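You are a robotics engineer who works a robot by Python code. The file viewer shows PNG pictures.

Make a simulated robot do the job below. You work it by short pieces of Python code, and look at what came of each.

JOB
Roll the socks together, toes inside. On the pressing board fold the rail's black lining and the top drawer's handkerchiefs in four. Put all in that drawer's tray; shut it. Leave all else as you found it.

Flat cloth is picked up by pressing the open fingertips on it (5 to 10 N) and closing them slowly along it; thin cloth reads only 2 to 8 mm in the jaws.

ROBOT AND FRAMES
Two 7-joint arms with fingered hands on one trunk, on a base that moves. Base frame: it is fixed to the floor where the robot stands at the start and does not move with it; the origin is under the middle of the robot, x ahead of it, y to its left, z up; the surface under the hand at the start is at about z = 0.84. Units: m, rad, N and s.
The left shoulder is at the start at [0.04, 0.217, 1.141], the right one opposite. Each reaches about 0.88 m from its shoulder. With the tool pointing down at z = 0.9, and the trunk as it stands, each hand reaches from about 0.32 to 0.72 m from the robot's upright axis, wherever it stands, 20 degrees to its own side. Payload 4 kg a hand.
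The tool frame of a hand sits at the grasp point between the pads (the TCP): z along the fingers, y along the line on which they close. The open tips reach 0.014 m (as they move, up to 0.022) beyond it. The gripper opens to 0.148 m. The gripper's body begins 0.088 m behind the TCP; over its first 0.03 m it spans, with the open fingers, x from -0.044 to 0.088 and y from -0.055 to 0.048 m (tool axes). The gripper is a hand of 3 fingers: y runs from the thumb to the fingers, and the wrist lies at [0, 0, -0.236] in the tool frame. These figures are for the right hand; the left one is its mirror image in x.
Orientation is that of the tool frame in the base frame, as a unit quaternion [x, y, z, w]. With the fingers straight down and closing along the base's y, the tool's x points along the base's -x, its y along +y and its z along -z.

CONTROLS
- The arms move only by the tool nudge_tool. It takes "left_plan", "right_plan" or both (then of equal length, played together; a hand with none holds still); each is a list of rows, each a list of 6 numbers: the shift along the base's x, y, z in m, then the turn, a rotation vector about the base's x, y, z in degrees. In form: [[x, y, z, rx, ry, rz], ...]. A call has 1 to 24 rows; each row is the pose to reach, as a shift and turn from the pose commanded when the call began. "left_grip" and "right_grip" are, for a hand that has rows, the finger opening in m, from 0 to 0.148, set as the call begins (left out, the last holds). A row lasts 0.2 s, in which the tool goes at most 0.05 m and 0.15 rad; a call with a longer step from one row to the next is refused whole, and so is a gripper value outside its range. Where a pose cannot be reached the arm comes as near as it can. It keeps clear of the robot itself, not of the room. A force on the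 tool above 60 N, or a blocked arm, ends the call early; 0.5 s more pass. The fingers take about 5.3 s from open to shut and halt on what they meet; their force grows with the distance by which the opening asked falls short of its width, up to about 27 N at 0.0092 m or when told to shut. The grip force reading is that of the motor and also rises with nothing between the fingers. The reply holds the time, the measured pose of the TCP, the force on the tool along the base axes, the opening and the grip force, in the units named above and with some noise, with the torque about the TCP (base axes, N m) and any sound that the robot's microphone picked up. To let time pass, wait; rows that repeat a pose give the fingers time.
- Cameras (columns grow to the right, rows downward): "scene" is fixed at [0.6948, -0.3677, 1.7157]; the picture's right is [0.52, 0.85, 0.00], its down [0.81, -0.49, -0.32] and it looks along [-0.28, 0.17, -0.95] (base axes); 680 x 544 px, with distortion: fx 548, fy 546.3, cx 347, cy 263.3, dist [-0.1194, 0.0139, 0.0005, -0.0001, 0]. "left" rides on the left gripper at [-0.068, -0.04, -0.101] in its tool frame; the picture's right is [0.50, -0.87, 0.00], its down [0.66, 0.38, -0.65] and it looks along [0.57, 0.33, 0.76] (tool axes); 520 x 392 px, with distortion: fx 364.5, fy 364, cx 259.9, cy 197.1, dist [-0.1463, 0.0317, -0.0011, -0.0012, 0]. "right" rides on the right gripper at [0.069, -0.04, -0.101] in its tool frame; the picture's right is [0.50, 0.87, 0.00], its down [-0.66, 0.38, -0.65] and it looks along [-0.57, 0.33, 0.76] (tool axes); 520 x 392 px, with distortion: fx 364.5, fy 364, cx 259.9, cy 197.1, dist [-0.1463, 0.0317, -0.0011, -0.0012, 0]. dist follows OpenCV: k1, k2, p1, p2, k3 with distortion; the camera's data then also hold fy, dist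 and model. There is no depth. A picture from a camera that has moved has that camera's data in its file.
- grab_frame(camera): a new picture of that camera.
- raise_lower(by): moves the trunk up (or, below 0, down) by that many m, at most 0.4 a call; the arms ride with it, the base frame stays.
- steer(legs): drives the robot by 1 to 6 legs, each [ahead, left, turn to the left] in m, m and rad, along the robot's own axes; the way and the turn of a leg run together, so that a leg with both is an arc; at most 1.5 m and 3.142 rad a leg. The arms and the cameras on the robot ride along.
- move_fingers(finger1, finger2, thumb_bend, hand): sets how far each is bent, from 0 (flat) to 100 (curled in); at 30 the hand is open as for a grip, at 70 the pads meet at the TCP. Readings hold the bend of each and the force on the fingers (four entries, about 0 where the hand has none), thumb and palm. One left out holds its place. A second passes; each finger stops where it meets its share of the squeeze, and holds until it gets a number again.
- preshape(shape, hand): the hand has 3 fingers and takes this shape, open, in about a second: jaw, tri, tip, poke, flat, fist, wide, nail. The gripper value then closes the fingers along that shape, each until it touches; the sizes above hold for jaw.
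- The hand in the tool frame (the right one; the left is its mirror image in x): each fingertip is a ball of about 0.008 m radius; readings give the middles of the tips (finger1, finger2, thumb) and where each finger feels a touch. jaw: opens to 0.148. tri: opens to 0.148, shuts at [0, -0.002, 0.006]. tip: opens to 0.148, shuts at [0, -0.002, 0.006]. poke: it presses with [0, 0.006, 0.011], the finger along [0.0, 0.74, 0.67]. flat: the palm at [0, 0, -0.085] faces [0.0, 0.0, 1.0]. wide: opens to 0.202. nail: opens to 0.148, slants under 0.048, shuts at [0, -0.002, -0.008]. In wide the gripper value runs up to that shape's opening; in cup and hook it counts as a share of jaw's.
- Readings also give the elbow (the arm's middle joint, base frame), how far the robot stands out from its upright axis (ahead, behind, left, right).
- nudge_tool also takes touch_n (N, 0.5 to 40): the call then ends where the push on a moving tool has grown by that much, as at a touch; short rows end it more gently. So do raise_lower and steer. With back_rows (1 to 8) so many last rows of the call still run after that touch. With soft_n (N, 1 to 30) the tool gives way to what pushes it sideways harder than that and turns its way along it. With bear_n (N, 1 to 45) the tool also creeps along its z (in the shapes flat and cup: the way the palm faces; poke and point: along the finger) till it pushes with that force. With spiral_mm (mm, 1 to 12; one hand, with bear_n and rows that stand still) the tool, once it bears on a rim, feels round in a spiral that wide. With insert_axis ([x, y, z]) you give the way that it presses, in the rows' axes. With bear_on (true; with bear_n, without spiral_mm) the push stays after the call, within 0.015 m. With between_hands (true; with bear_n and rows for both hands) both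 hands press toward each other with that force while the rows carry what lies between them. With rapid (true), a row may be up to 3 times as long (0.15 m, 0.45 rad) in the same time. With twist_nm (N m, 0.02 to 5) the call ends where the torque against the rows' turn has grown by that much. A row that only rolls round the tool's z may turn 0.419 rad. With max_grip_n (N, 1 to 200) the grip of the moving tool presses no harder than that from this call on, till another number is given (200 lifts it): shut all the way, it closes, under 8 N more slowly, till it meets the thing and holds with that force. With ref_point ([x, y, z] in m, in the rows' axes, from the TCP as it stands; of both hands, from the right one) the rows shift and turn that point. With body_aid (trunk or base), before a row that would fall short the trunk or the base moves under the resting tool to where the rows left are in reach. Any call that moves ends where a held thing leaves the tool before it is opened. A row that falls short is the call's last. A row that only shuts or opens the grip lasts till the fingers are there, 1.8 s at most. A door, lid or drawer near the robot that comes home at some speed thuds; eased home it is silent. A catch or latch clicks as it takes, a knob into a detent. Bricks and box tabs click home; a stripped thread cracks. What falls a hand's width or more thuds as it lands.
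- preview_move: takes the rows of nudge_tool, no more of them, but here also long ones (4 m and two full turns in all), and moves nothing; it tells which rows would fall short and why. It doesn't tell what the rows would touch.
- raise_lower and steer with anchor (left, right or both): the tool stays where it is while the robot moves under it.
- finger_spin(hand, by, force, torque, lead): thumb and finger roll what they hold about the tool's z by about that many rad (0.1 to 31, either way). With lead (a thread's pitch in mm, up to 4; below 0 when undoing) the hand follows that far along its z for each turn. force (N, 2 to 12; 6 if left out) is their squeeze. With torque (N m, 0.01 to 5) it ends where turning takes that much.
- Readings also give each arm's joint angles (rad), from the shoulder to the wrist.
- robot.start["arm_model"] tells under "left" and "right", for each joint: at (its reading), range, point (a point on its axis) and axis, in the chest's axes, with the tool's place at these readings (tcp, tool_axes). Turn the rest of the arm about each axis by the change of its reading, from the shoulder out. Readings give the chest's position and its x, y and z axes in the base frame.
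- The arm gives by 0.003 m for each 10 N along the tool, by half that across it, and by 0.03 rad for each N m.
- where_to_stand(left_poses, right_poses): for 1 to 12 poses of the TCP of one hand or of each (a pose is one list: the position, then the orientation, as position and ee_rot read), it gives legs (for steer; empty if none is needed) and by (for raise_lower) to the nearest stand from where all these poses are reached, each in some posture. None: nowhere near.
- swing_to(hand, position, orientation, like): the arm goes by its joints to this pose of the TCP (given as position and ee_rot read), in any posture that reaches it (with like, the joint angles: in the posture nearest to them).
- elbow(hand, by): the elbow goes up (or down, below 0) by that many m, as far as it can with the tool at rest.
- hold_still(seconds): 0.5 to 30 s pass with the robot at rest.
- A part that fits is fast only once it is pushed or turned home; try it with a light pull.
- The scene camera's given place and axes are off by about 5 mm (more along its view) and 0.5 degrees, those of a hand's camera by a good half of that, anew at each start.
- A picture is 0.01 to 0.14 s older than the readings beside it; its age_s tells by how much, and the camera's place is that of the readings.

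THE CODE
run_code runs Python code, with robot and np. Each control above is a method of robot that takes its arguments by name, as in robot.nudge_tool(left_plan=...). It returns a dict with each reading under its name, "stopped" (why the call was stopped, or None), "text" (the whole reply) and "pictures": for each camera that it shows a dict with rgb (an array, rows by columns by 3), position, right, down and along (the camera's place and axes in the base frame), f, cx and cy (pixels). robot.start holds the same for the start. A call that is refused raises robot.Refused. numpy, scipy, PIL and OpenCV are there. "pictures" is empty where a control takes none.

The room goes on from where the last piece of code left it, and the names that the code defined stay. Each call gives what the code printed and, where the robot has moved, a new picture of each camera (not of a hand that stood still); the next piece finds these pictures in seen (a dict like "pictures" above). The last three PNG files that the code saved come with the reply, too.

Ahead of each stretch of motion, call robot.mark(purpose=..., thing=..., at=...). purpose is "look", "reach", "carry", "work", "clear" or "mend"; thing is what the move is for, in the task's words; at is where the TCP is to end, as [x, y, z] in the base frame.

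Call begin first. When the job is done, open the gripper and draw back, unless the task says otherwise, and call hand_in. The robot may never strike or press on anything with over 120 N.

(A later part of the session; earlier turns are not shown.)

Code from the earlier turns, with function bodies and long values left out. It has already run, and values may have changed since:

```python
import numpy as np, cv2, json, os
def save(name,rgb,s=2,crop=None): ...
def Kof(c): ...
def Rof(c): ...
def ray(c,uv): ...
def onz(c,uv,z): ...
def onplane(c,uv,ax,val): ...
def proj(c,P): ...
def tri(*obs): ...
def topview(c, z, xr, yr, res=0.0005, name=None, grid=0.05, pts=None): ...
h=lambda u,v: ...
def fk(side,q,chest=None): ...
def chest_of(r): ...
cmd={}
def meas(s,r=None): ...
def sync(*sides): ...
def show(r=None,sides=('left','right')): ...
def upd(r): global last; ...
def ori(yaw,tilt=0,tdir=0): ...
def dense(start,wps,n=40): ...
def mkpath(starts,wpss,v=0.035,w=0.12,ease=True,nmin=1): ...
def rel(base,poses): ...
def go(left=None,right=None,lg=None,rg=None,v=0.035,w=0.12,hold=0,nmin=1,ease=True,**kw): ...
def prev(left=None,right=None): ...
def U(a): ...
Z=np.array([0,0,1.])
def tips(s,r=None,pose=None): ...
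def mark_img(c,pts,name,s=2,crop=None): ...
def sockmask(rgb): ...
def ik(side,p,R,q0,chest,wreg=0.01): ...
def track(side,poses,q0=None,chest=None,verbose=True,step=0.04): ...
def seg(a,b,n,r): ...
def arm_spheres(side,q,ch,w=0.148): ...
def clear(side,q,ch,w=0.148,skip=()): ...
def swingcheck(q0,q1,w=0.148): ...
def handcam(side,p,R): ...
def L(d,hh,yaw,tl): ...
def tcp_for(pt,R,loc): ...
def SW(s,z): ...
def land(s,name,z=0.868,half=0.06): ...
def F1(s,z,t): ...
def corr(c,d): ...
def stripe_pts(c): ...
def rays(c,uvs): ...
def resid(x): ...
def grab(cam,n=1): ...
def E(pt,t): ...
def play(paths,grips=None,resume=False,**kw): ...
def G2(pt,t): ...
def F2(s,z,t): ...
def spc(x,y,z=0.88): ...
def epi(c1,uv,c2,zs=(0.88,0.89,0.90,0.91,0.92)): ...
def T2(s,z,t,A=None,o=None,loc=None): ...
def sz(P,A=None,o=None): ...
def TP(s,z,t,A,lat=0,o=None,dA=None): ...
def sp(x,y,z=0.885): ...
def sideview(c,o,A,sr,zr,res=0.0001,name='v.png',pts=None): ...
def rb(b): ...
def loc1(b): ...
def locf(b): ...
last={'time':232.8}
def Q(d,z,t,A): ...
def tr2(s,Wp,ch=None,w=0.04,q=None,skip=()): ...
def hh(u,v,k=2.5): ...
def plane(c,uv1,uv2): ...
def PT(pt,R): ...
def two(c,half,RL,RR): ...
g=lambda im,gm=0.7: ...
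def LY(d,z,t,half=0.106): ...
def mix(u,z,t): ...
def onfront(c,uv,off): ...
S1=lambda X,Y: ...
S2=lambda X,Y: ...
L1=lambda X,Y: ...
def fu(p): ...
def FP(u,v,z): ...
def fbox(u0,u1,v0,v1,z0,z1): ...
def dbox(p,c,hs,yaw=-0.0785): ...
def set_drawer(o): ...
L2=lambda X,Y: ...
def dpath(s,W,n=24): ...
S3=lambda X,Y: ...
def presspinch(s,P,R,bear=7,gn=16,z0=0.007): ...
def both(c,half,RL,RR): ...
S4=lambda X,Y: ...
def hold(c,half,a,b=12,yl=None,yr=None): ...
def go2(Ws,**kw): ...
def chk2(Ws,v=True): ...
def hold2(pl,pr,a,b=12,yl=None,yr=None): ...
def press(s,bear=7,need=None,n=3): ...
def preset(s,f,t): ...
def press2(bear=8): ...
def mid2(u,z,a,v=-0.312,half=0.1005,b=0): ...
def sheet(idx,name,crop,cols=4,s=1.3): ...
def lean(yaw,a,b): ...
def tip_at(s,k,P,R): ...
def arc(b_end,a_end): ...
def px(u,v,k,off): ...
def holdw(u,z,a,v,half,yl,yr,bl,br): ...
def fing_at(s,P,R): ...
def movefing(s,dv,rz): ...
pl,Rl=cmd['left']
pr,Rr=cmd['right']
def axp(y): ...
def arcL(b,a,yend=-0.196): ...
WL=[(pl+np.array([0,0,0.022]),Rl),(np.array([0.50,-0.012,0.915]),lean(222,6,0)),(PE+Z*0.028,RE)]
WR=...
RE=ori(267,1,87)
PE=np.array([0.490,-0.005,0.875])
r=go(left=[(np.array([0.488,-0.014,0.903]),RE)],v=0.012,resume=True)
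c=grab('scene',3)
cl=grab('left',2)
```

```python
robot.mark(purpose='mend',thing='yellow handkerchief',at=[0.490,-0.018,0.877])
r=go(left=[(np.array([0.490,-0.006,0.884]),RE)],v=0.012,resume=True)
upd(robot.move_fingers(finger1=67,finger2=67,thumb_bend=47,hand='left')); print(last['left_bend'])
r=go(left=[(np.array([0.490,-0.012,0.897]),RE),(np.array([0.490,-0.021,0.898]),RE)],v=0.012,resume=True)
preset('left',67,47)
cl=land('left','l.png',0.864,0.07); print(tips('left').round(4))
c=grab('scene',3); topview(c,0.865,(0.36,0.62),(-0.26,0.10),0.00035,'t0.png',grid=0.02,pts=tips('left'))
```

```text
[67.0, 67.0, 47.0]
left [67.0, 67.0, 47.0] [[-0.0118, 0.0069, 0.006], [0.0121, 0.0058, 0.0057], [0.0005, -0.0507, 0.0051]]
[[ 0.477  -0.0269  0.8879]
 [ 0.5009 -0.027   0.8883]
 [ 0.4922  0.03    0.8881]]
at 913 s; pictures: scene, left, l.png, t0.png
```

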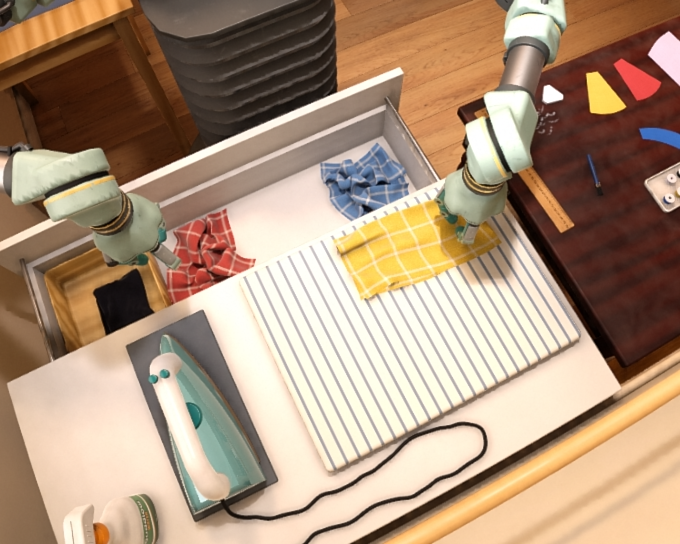

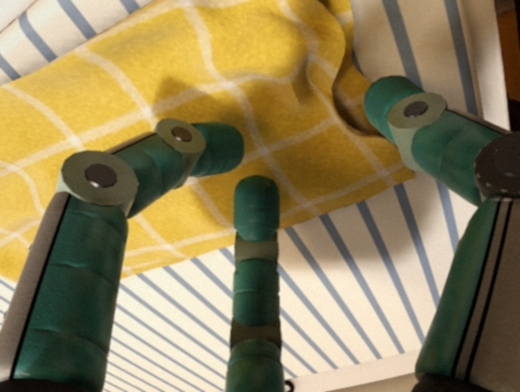

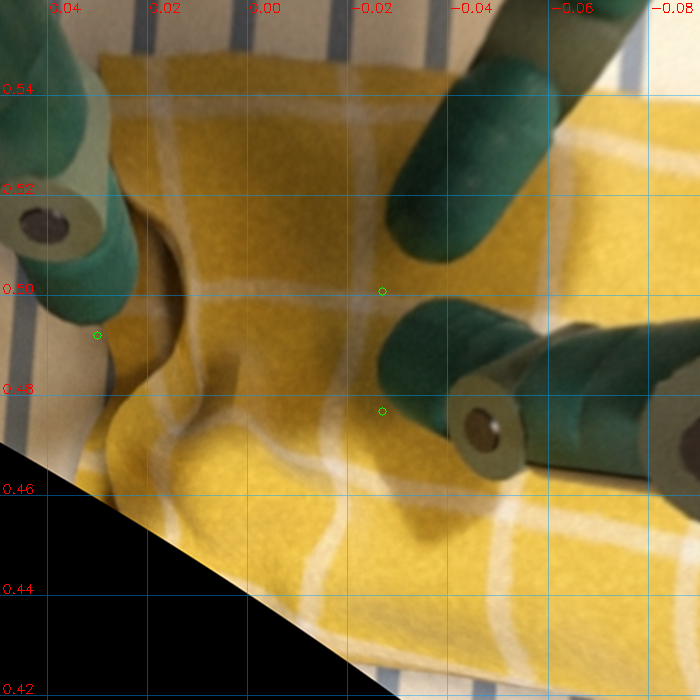

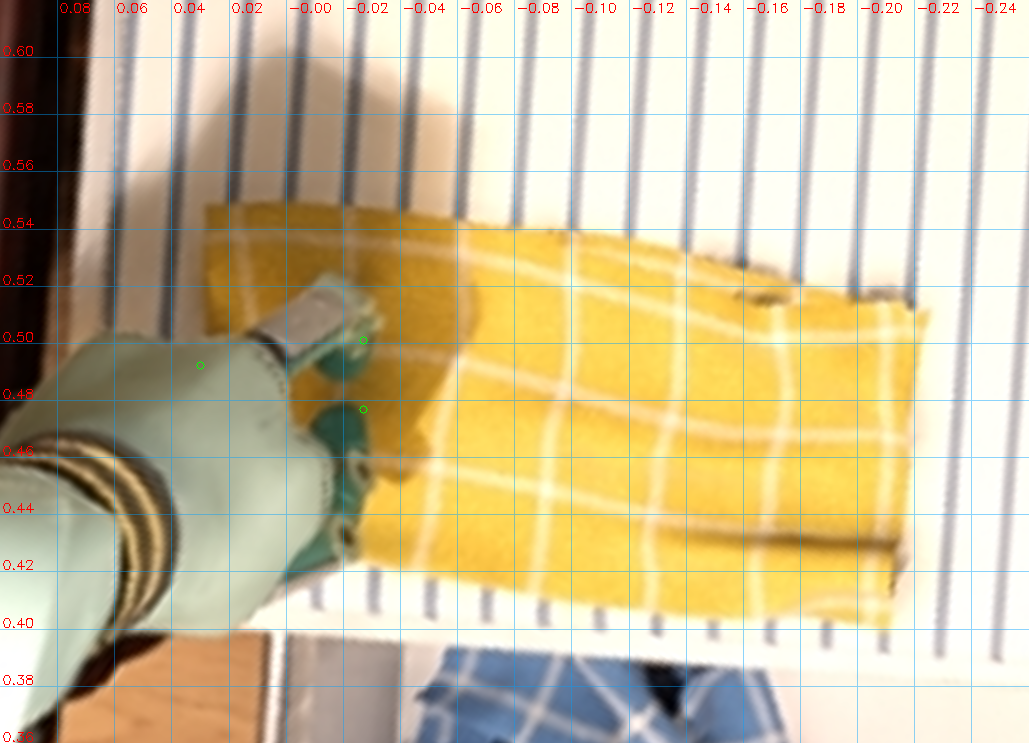

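```python
RE2=ori(267,2,87)
r=go(left=[(np.array([0.4905,-0.0255,0.882]),RE2)],v=0.012,touch_n=5,resume=True)
r=press('left',11); print(r['left_position'],r['left_ft_force'],r['left_ft_torque'] if 'left_ft_torque' in r else [k for k in r if 'left' in k],tips('left').round(4).tolist())
cl=grab('left',2); save('l0.png',cl['rgb'],2)
r=go(left=[cmd['left']],lg=0,hold=9,bear_n=11,max_grip_n=15)
print('shut',r['left_position'],r['left_ft_force'],r['left_width'],r['left_grasp_force'])
cl=grab('left',2); save('l1.png',cl['rgb'],2)
r=go(left=[(np.array([0.488,-0.033,0.903]),RE)],v=0.012,resume=True)
show(sides=('left',))
cl=grab('left',2); save('l.png',cl['rgb'],2)
```

```text
[0.4898, -0.0248, 0.8775] [-0.3, 0.4, 10.1] ['left_position', 'left_ee_rot', 'left_ft_force', 'left_mean force', 'left_wrist_torque', 'left_width', 'left_grasp_force', 'left_shape', 'left_bend', 'left_finger forces', 'left_fingertips', 'left_joint angles', 'left_elbow', "left joints allow a turn about the tool's z of", 'trunk travel left (down, up)'] [[0.4785, -0.0308, 0.8718], [0.5016, -0.0314, 0.872], [0.4928, 0.0256, 0.871]]
shut [0.4902, -0.0266, 0.8767] [-0.1, -2.4, 13.8] 0.0162 14.7
t 918.5 stopped None
left p [ 0.4869 -0.0313  0.8958] z [-0.01 -0.02 -1.  ] y [-0.05 -1.    0.02] F [0.7, -0.5, 0.4] w 0.014 gf 14.8 ff [0.0, 0.0, 0.1, 0.1, 0.0, 0.0] 
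    q [1.431, 0.436, -1.522, 1.278, -2.253, 1.829, 1.862] elb [0.291, 0.177, 1.151]
at 919 s; pictures: scene, left, l0.png, l1.png, l.png
```

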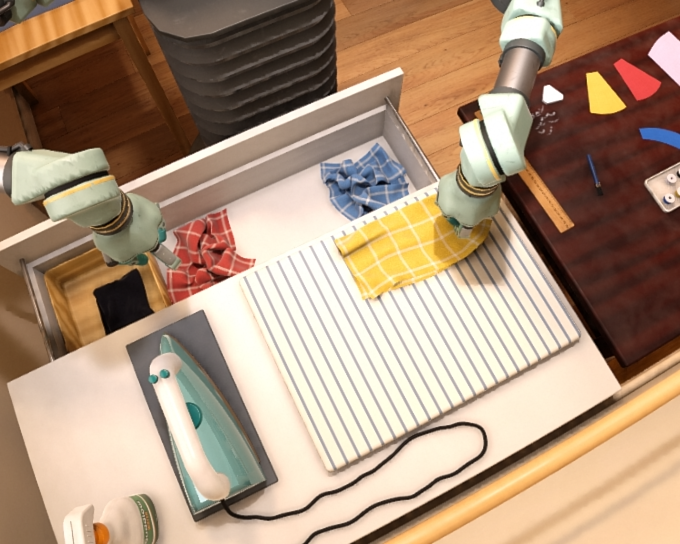

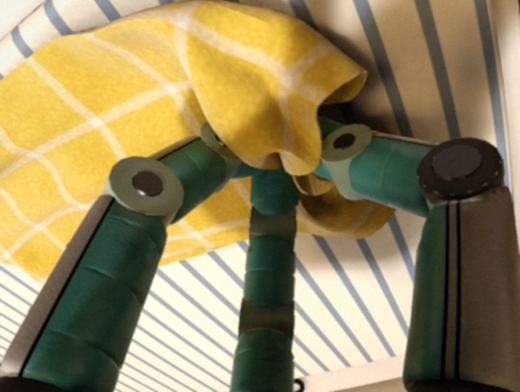

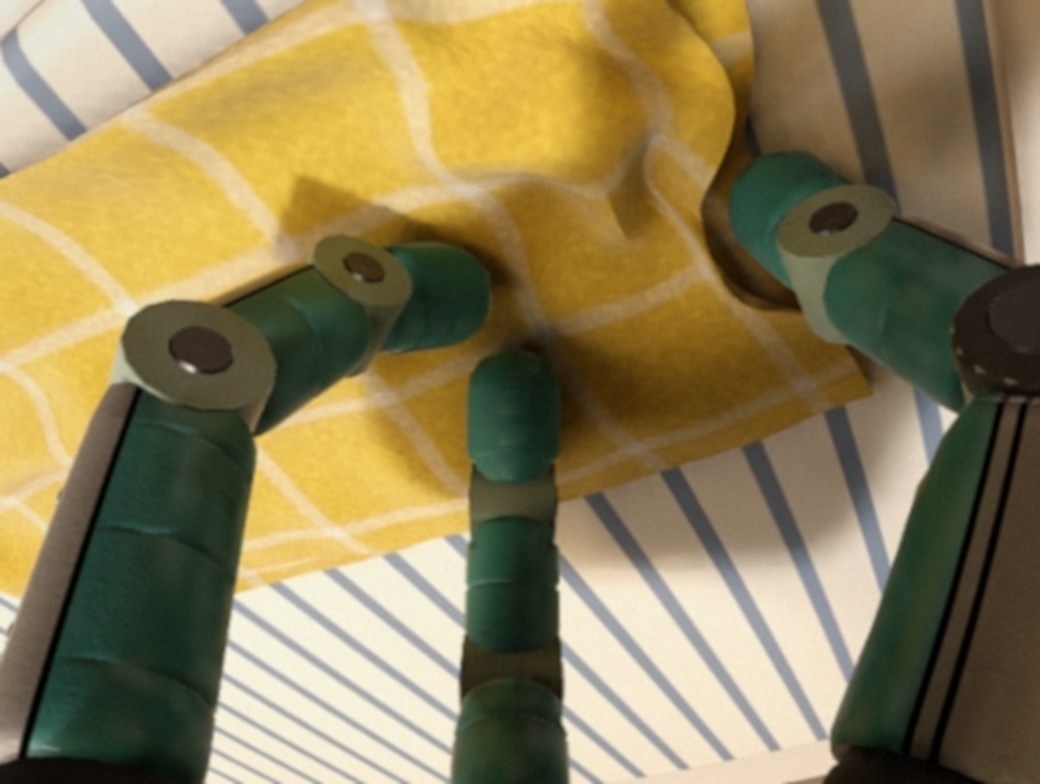

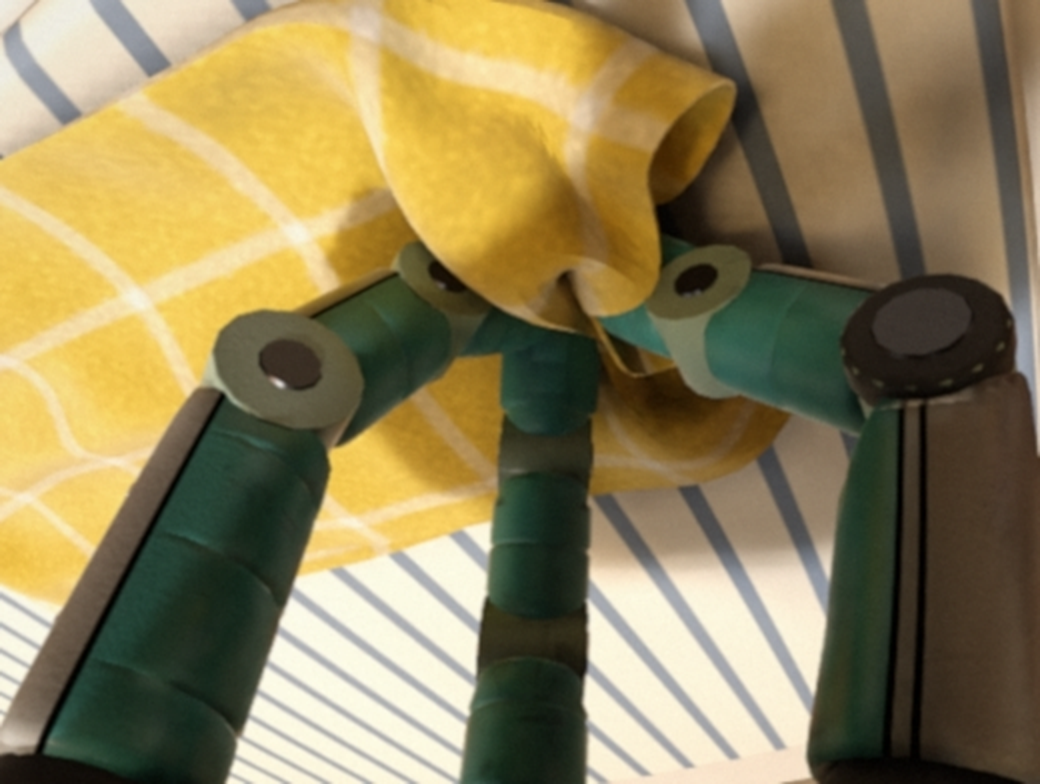

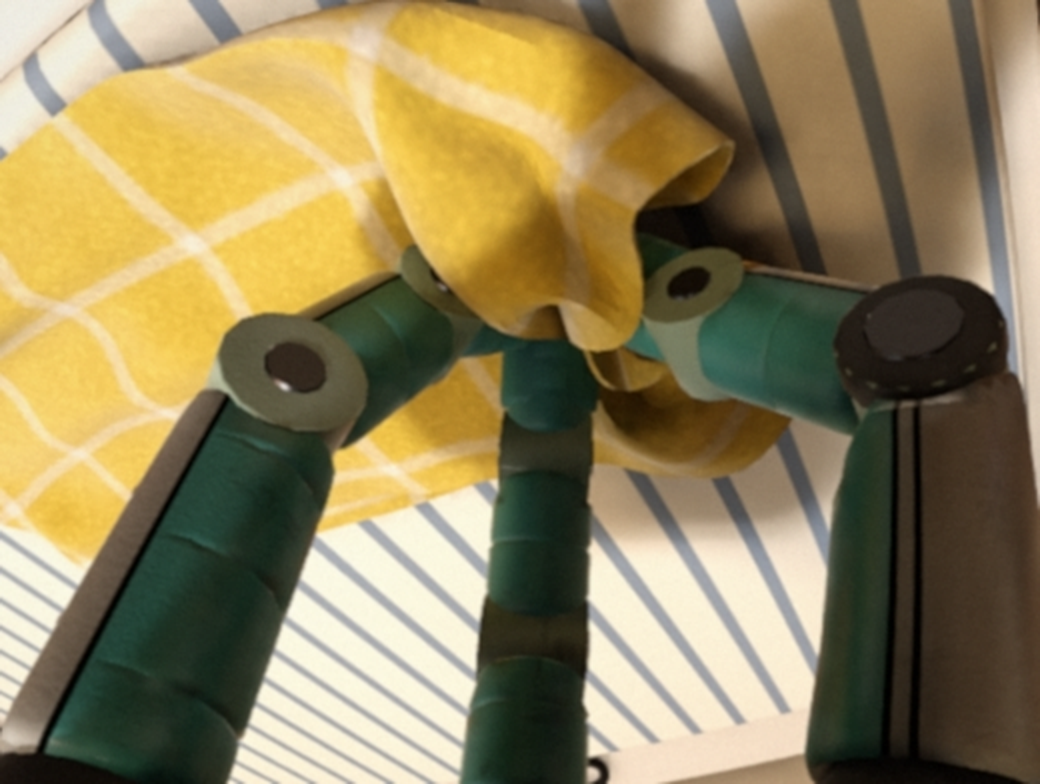

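```python
def axp(y): return 0.488+(y+0.03)*0.165
W=[(np.array([axp(y),y,z]),lean(267-4*f,4*f,-26*f)) for y,z,f in [(-0.05,0.926,0.1),(-0.083,0.944,0.35),(-0.12,0.944,0.65),(-0.155,0.928,0.9),(-0.176,0.908,1)]]
print(prev(left=W)['text'][:30])
robot.mark(purpose='work',thing='yellow handkerchief',at=[0.462,-0.185,0.888])
r=go(left=W,v=0.016,resume=True); show(sides=('left',)); print(tips('left').round(3))
c=grab('scene',3); save('s.png',c['rgb'],5,crop=(290,160,490,330))
topview(c,0.872,(0.36,0.58),(-0.27,-0.03),0.00025,'t.png',grid=0.02,pts=tips('left'))
cl=grab('left',2); save('l.png',cl['rgb'],2)
```

```text
every row is in reach
left fingertips at the last pose, as now bent (base frame): [[0.46, -0.166, 0.898], [0.47, -0.167, 0.898], [0.466, -0.153, 0.908]]
every row is in reach
left fin
t 921.6 stopped None
left p [ 0.4637 -0.174   0.9013] z [ 0.09  0.43 -0.9 ] y [-0.11 -0.89 -0.44] F [0.3, -0.5, 1.0] w 0.014 gf 15.2 ff [0.0, 0.0, 0.1, 0.0, 0.0, 0.0] 
    q [1.541, -0.182, -1.869, 0.853, -2.389, 2.077, 1.857] elb [0.287, -0.045, 1.177]
[[ 0.46  -0.167  0.898]
 [ 0.47  -0.167  0.898]
 [ 0.467 -0.153  0.908]]
at 922 s; pictures: scene, left, s.png, t.png, l.png
```

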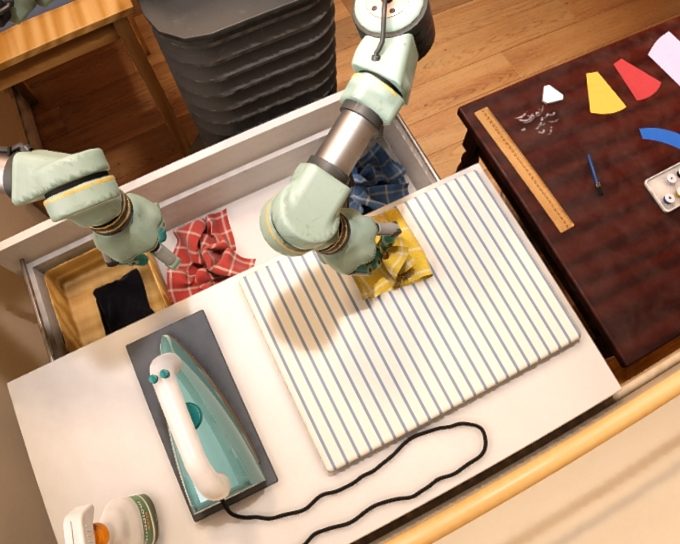

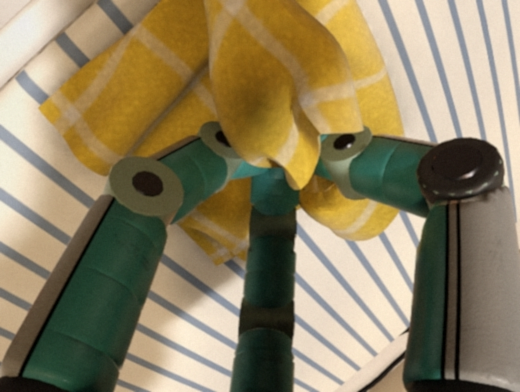

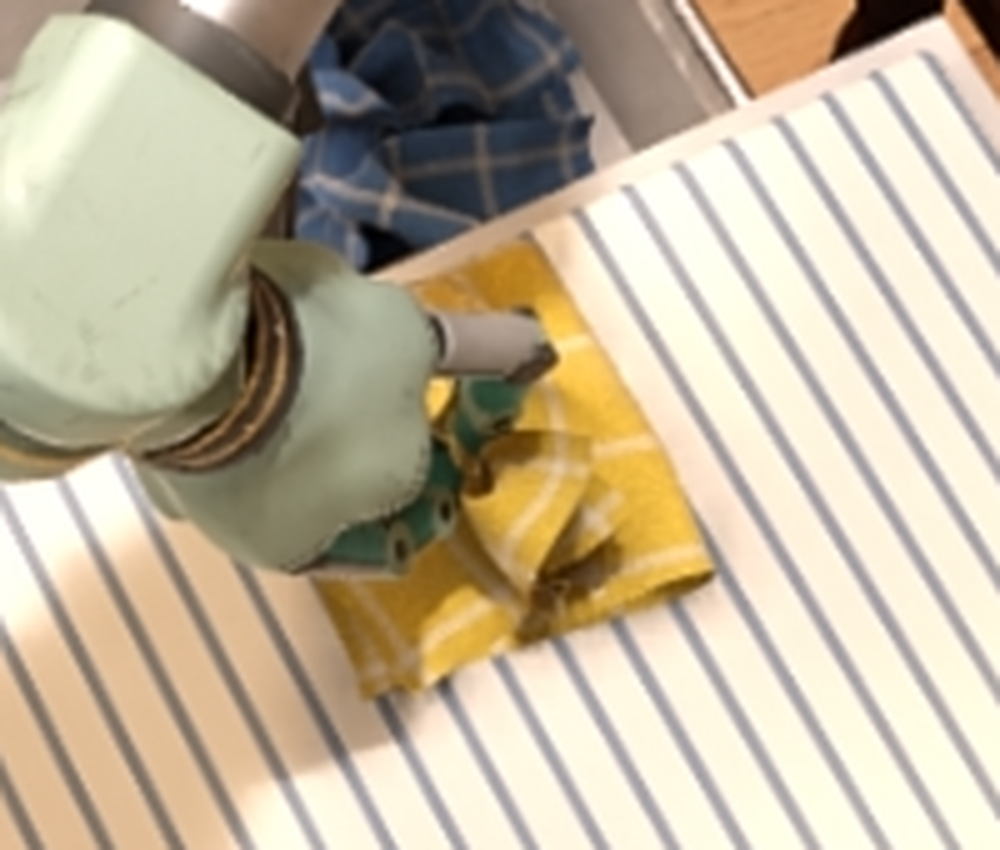

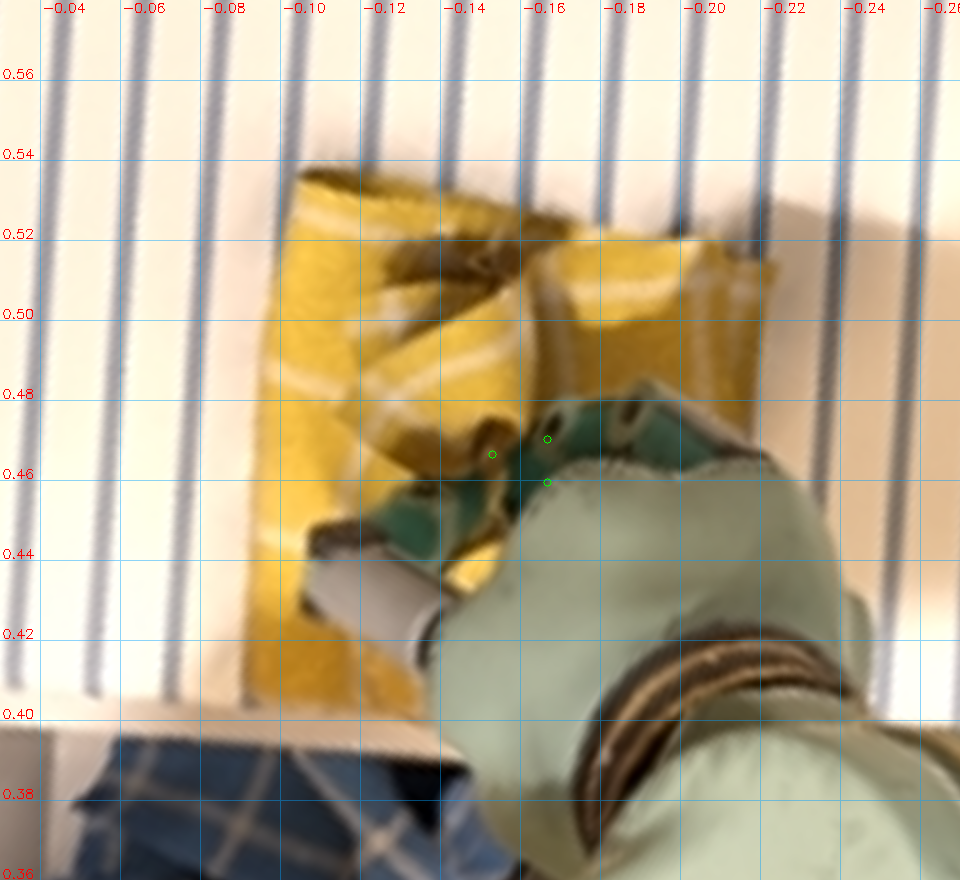

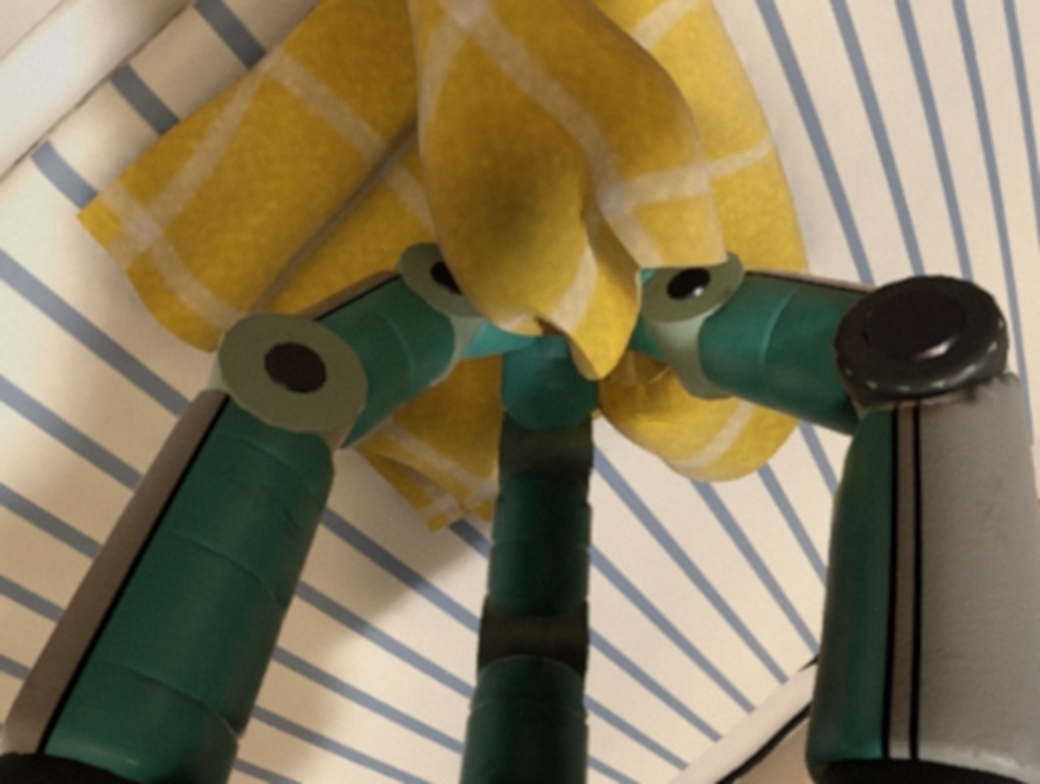

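```python
Pd=np.array([0.463,-0.180,0.889]); Rd=lean(263,4,-26)
r=go(left=[(Pd,Rd)],v=0.010,resume=True); print(r['left_position'],r['left_ft_force'])
robot.mark(purpose='clear',thing='yellow handkerchief',at=[0.45,-0.245,0.93])
r=go(left=[cmd['left']],lg=0.032,hold=1,resume=True); print(r['left_width'],r['left_ft_force'],tips('left').round(3))
c=grab('scene',2); save('s.png',c['rgb'],5,crop=(290,160,490,330)); cl=grab('left',2); save('l.png',cl['rgb'],2)
```

```text
[0.4624, -0.1783, 0.882] [0.7, 0.0, 2.0]
0.032 [1.1, -0.1, 2.9] [[ 0.443 -0.183  0.871]
 [ 0.482 -0.189  0.873]
 [ 0.467 -0.154  0.887]]
at 925 s; pictures: scene, left, s.png, l.png
```

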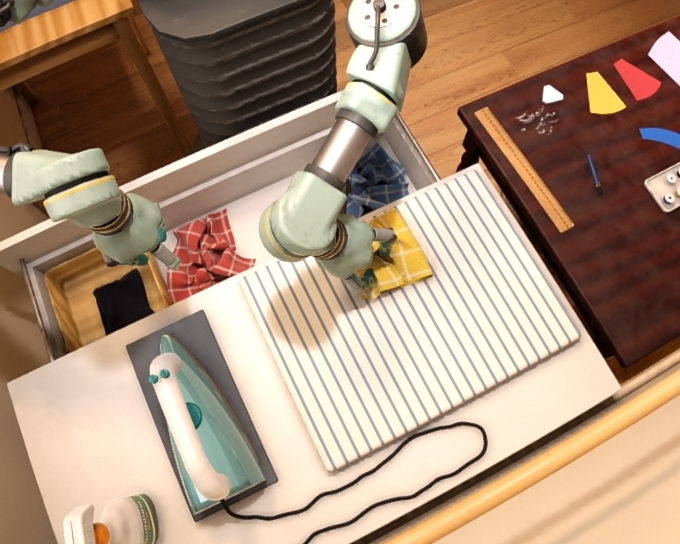

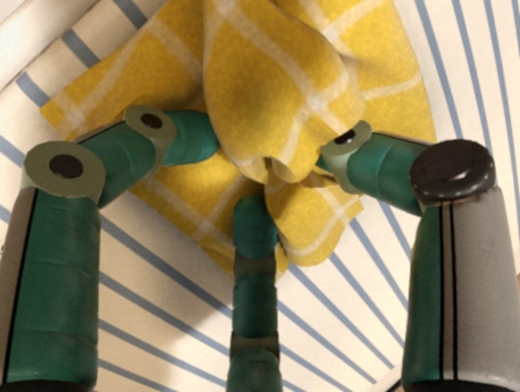

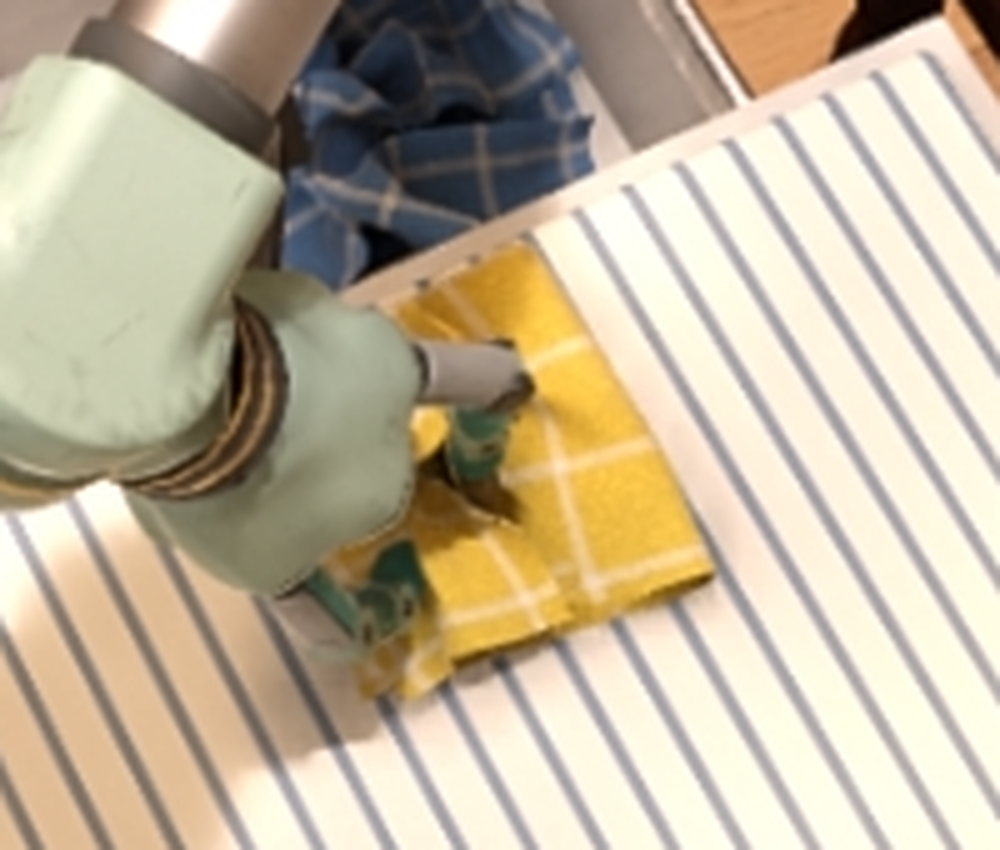

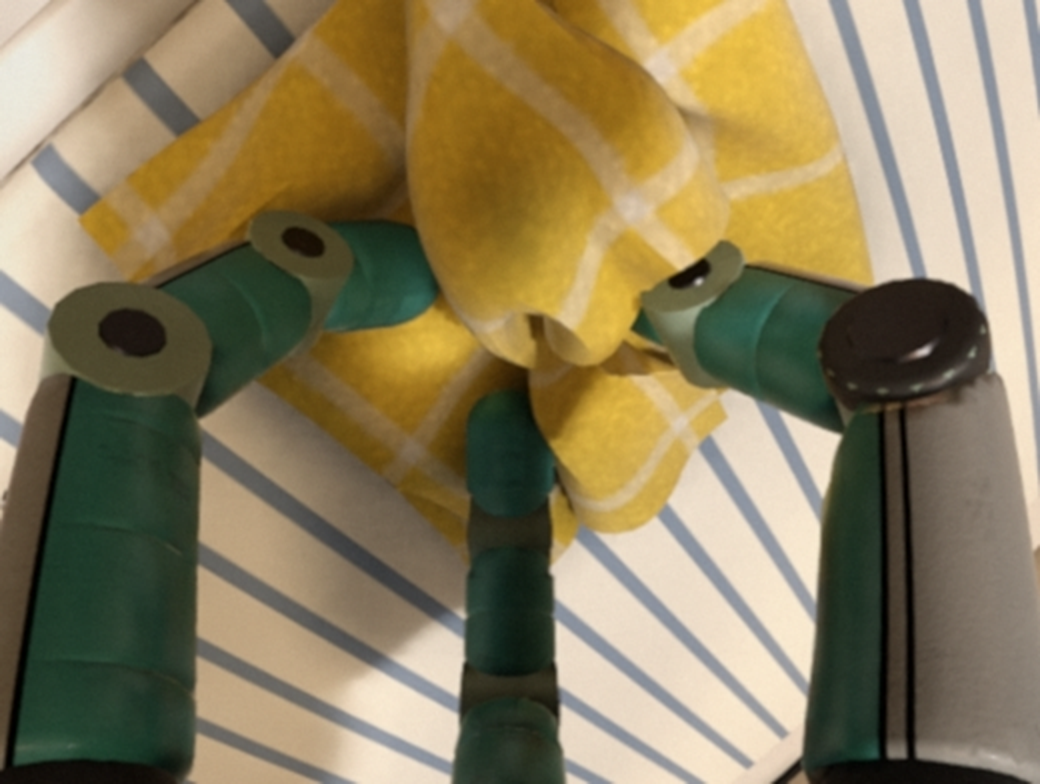

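```python
Wc=[(np.array([0.460,-0.200,0.889]),lean(263,5,-17)),(np.array([0.456,-0.228,0.890]),lean(263,6,-8)),(np.array([0.453,-0.252,0.892]),lean(263,7,-3)),(np.array([0.448,-0.258,0.925]),lean(263,7,0))]
print(prev(left=Wc)['text'][:30])
r=go(left=Wc,v=0.014,resume=True); show(sides=('left',))
c=grab('scene',3); save('s.png',c['rgb'],5,crop=(290,160,490,330)); cl=grab('left',2); save('l.png',cl['rgb'],2)
topview(c,0.872,(0.36,0.58),(-0.27,-0.03),0.00025,'t.png',grid=0.02,pts=tips('left'))
```

```text
every row is in reach
left fingertips at the last pose, as now bent (base frame): [[0.427, -0.265, 0.91], [0.466, -0.271, 0.914], [0.451, -0.232, 0.912]]
every row is in reach
left fin
t 926.9 stopped None
left p [ 0.4476 -0.2559  0.9183] z [ 0.12 -0.   -0.99] y [-0.12 -0.99 -0.01] F [0.4, 0.2, 0.3] w 0.0328 gf 0.1 ff [0.0, 0.1, 0.0, 0.0, 0.0, 0.0] 
    q [1.477, -0.047, -1.548, 1.121, -2.353, 1.826, 2.126] elb [0.299, 0.002, 1.164]
at 927 s; pictures: scene, left, s.png, l.png, t.png
```

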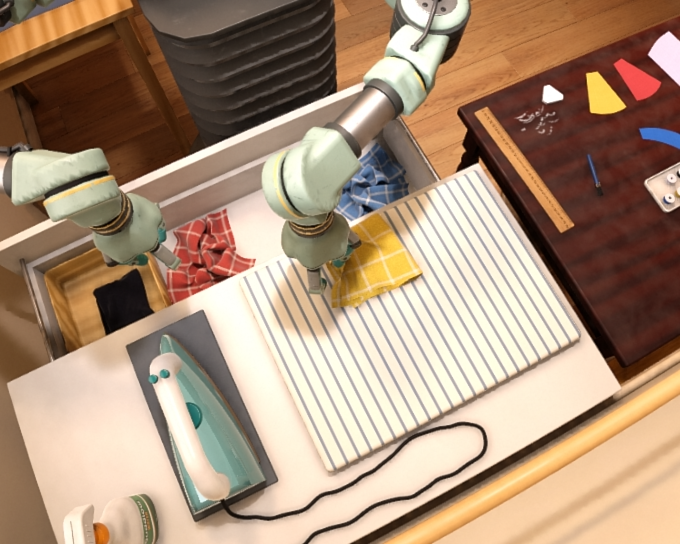

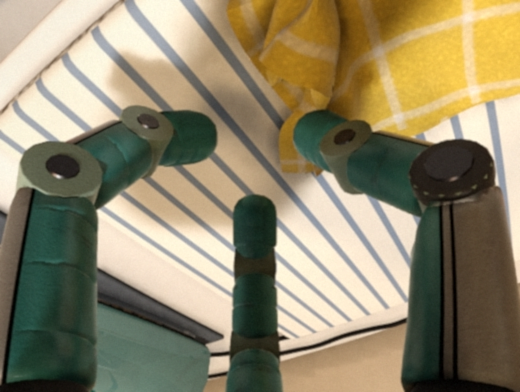

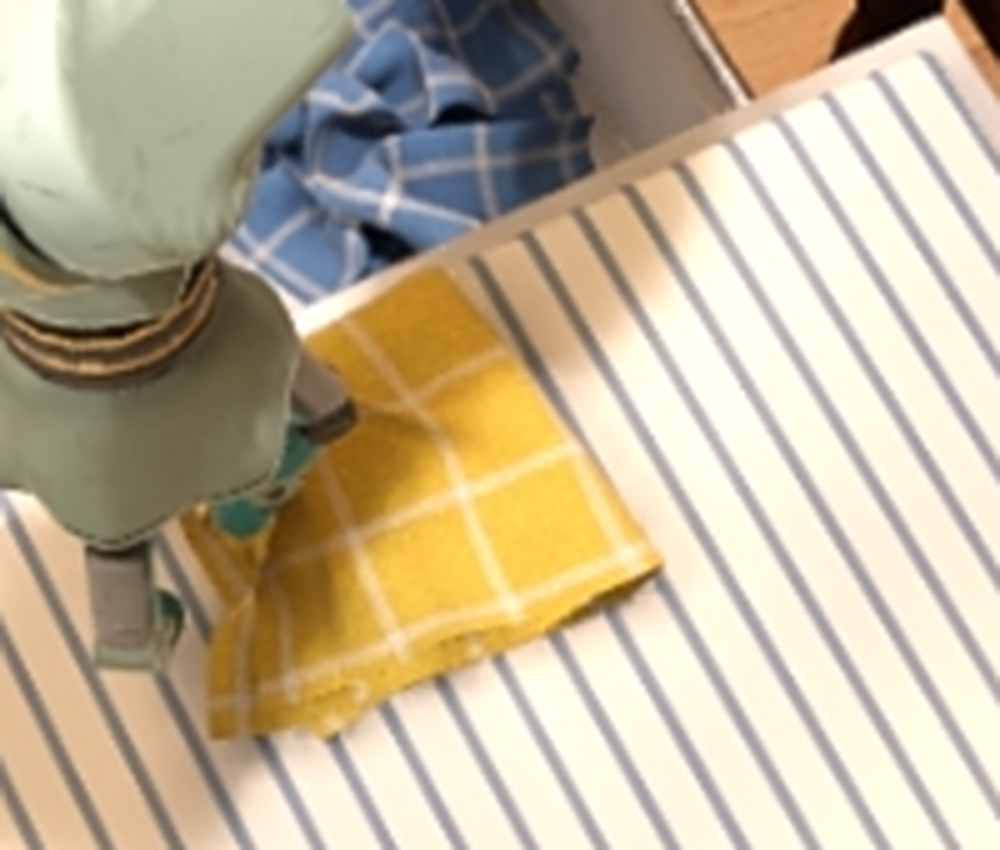

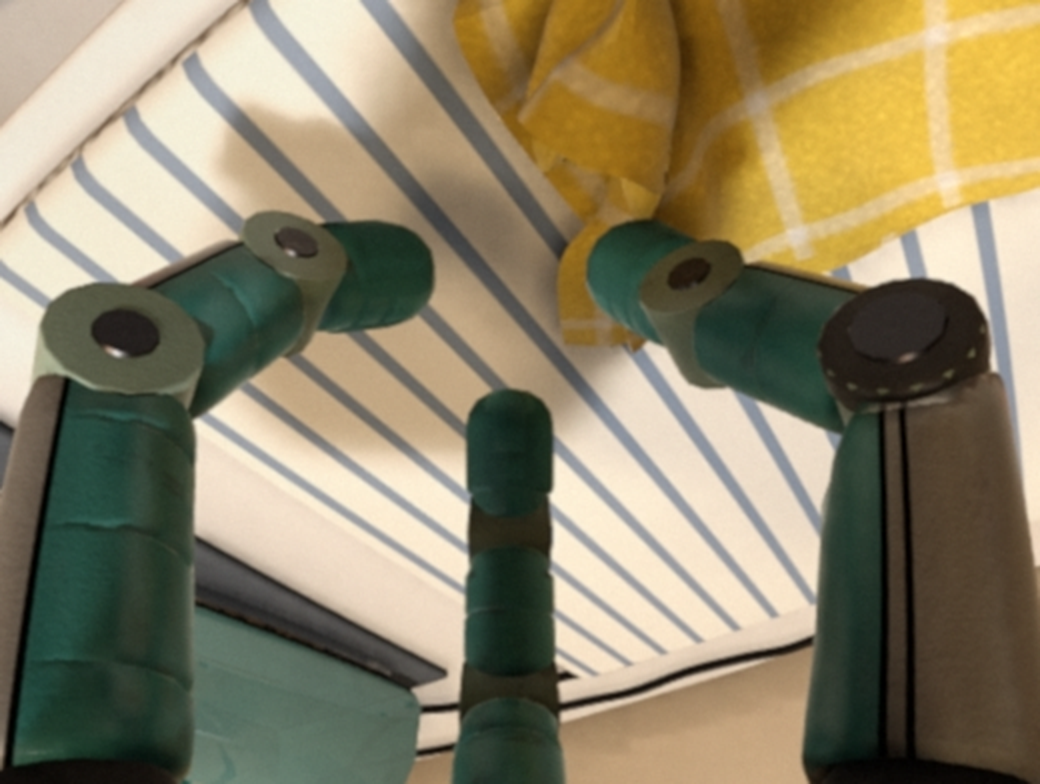

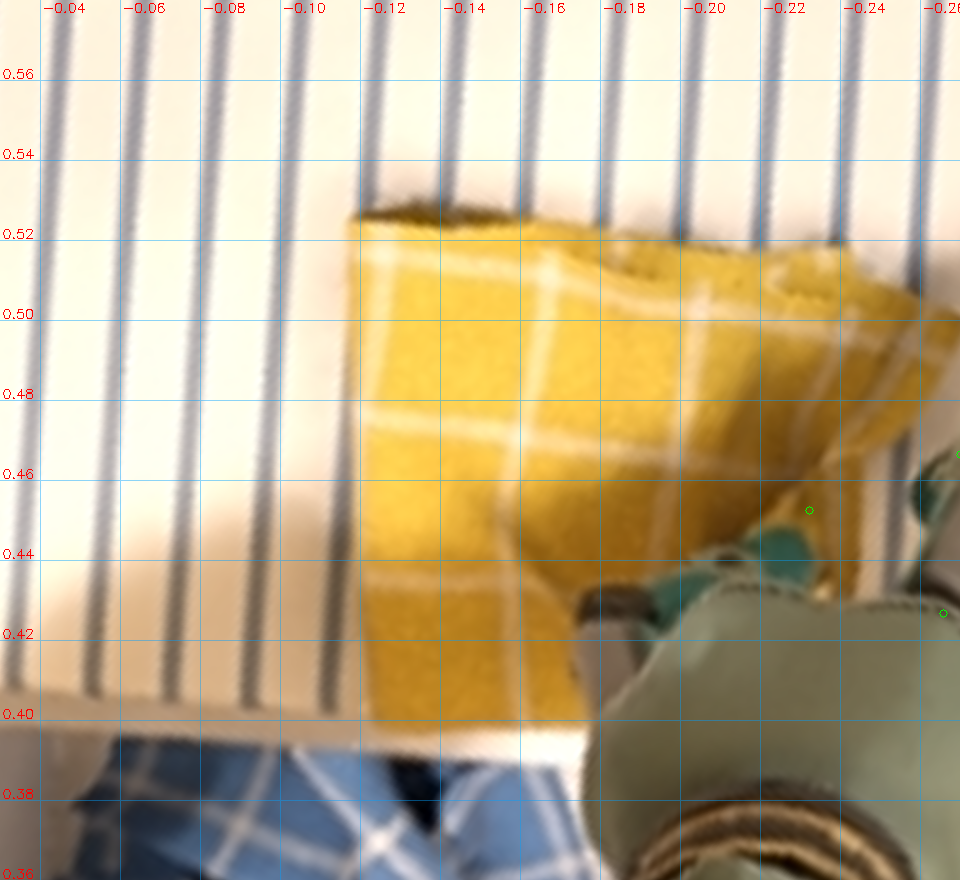

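```python
Wc=[(np.array([0.445,-0.258,0.955]),lean(263,7,0)),(np.array([0.42,-0.15,0.975]),lean(255,5,4)),(np.array([0.36,-0.03,0.965]),lean(240,0,10))]
r=go(left=Wc,v=0.03,resume=True); show(sides=('left',))
c=grab('scene',3); save('s.png',c['rgb'],6,crop=(290,180,460,330)); cl=grab('left',3); save('l.png',cl['rgb'],2)
topview(c,0.872,(0.36,0.58),(-0.30,-0.06),0.00025,'t.png',grid=0.02)
cr=grab('right',3)
```

```text
t 930.3 stopped None
left p [ 0.3597 -0.028   0.9581] z [-0.02 -0.17 -0.98] y [-0.5  -0.85  0.16] F [0.6, -0.5, 1.2] w 0.0328 gf 0.1 ff [0.1, 0.1, 0.0, 0.1, 0.0, 0.0] 
    q [1.468, 0.717, -1.428, 1.929, -2.126, 1.817, 1.761] elb [0.252, 0.271, 1.167]
at 930 s; pictures: scene, left, s.png, l.png, t.png
```

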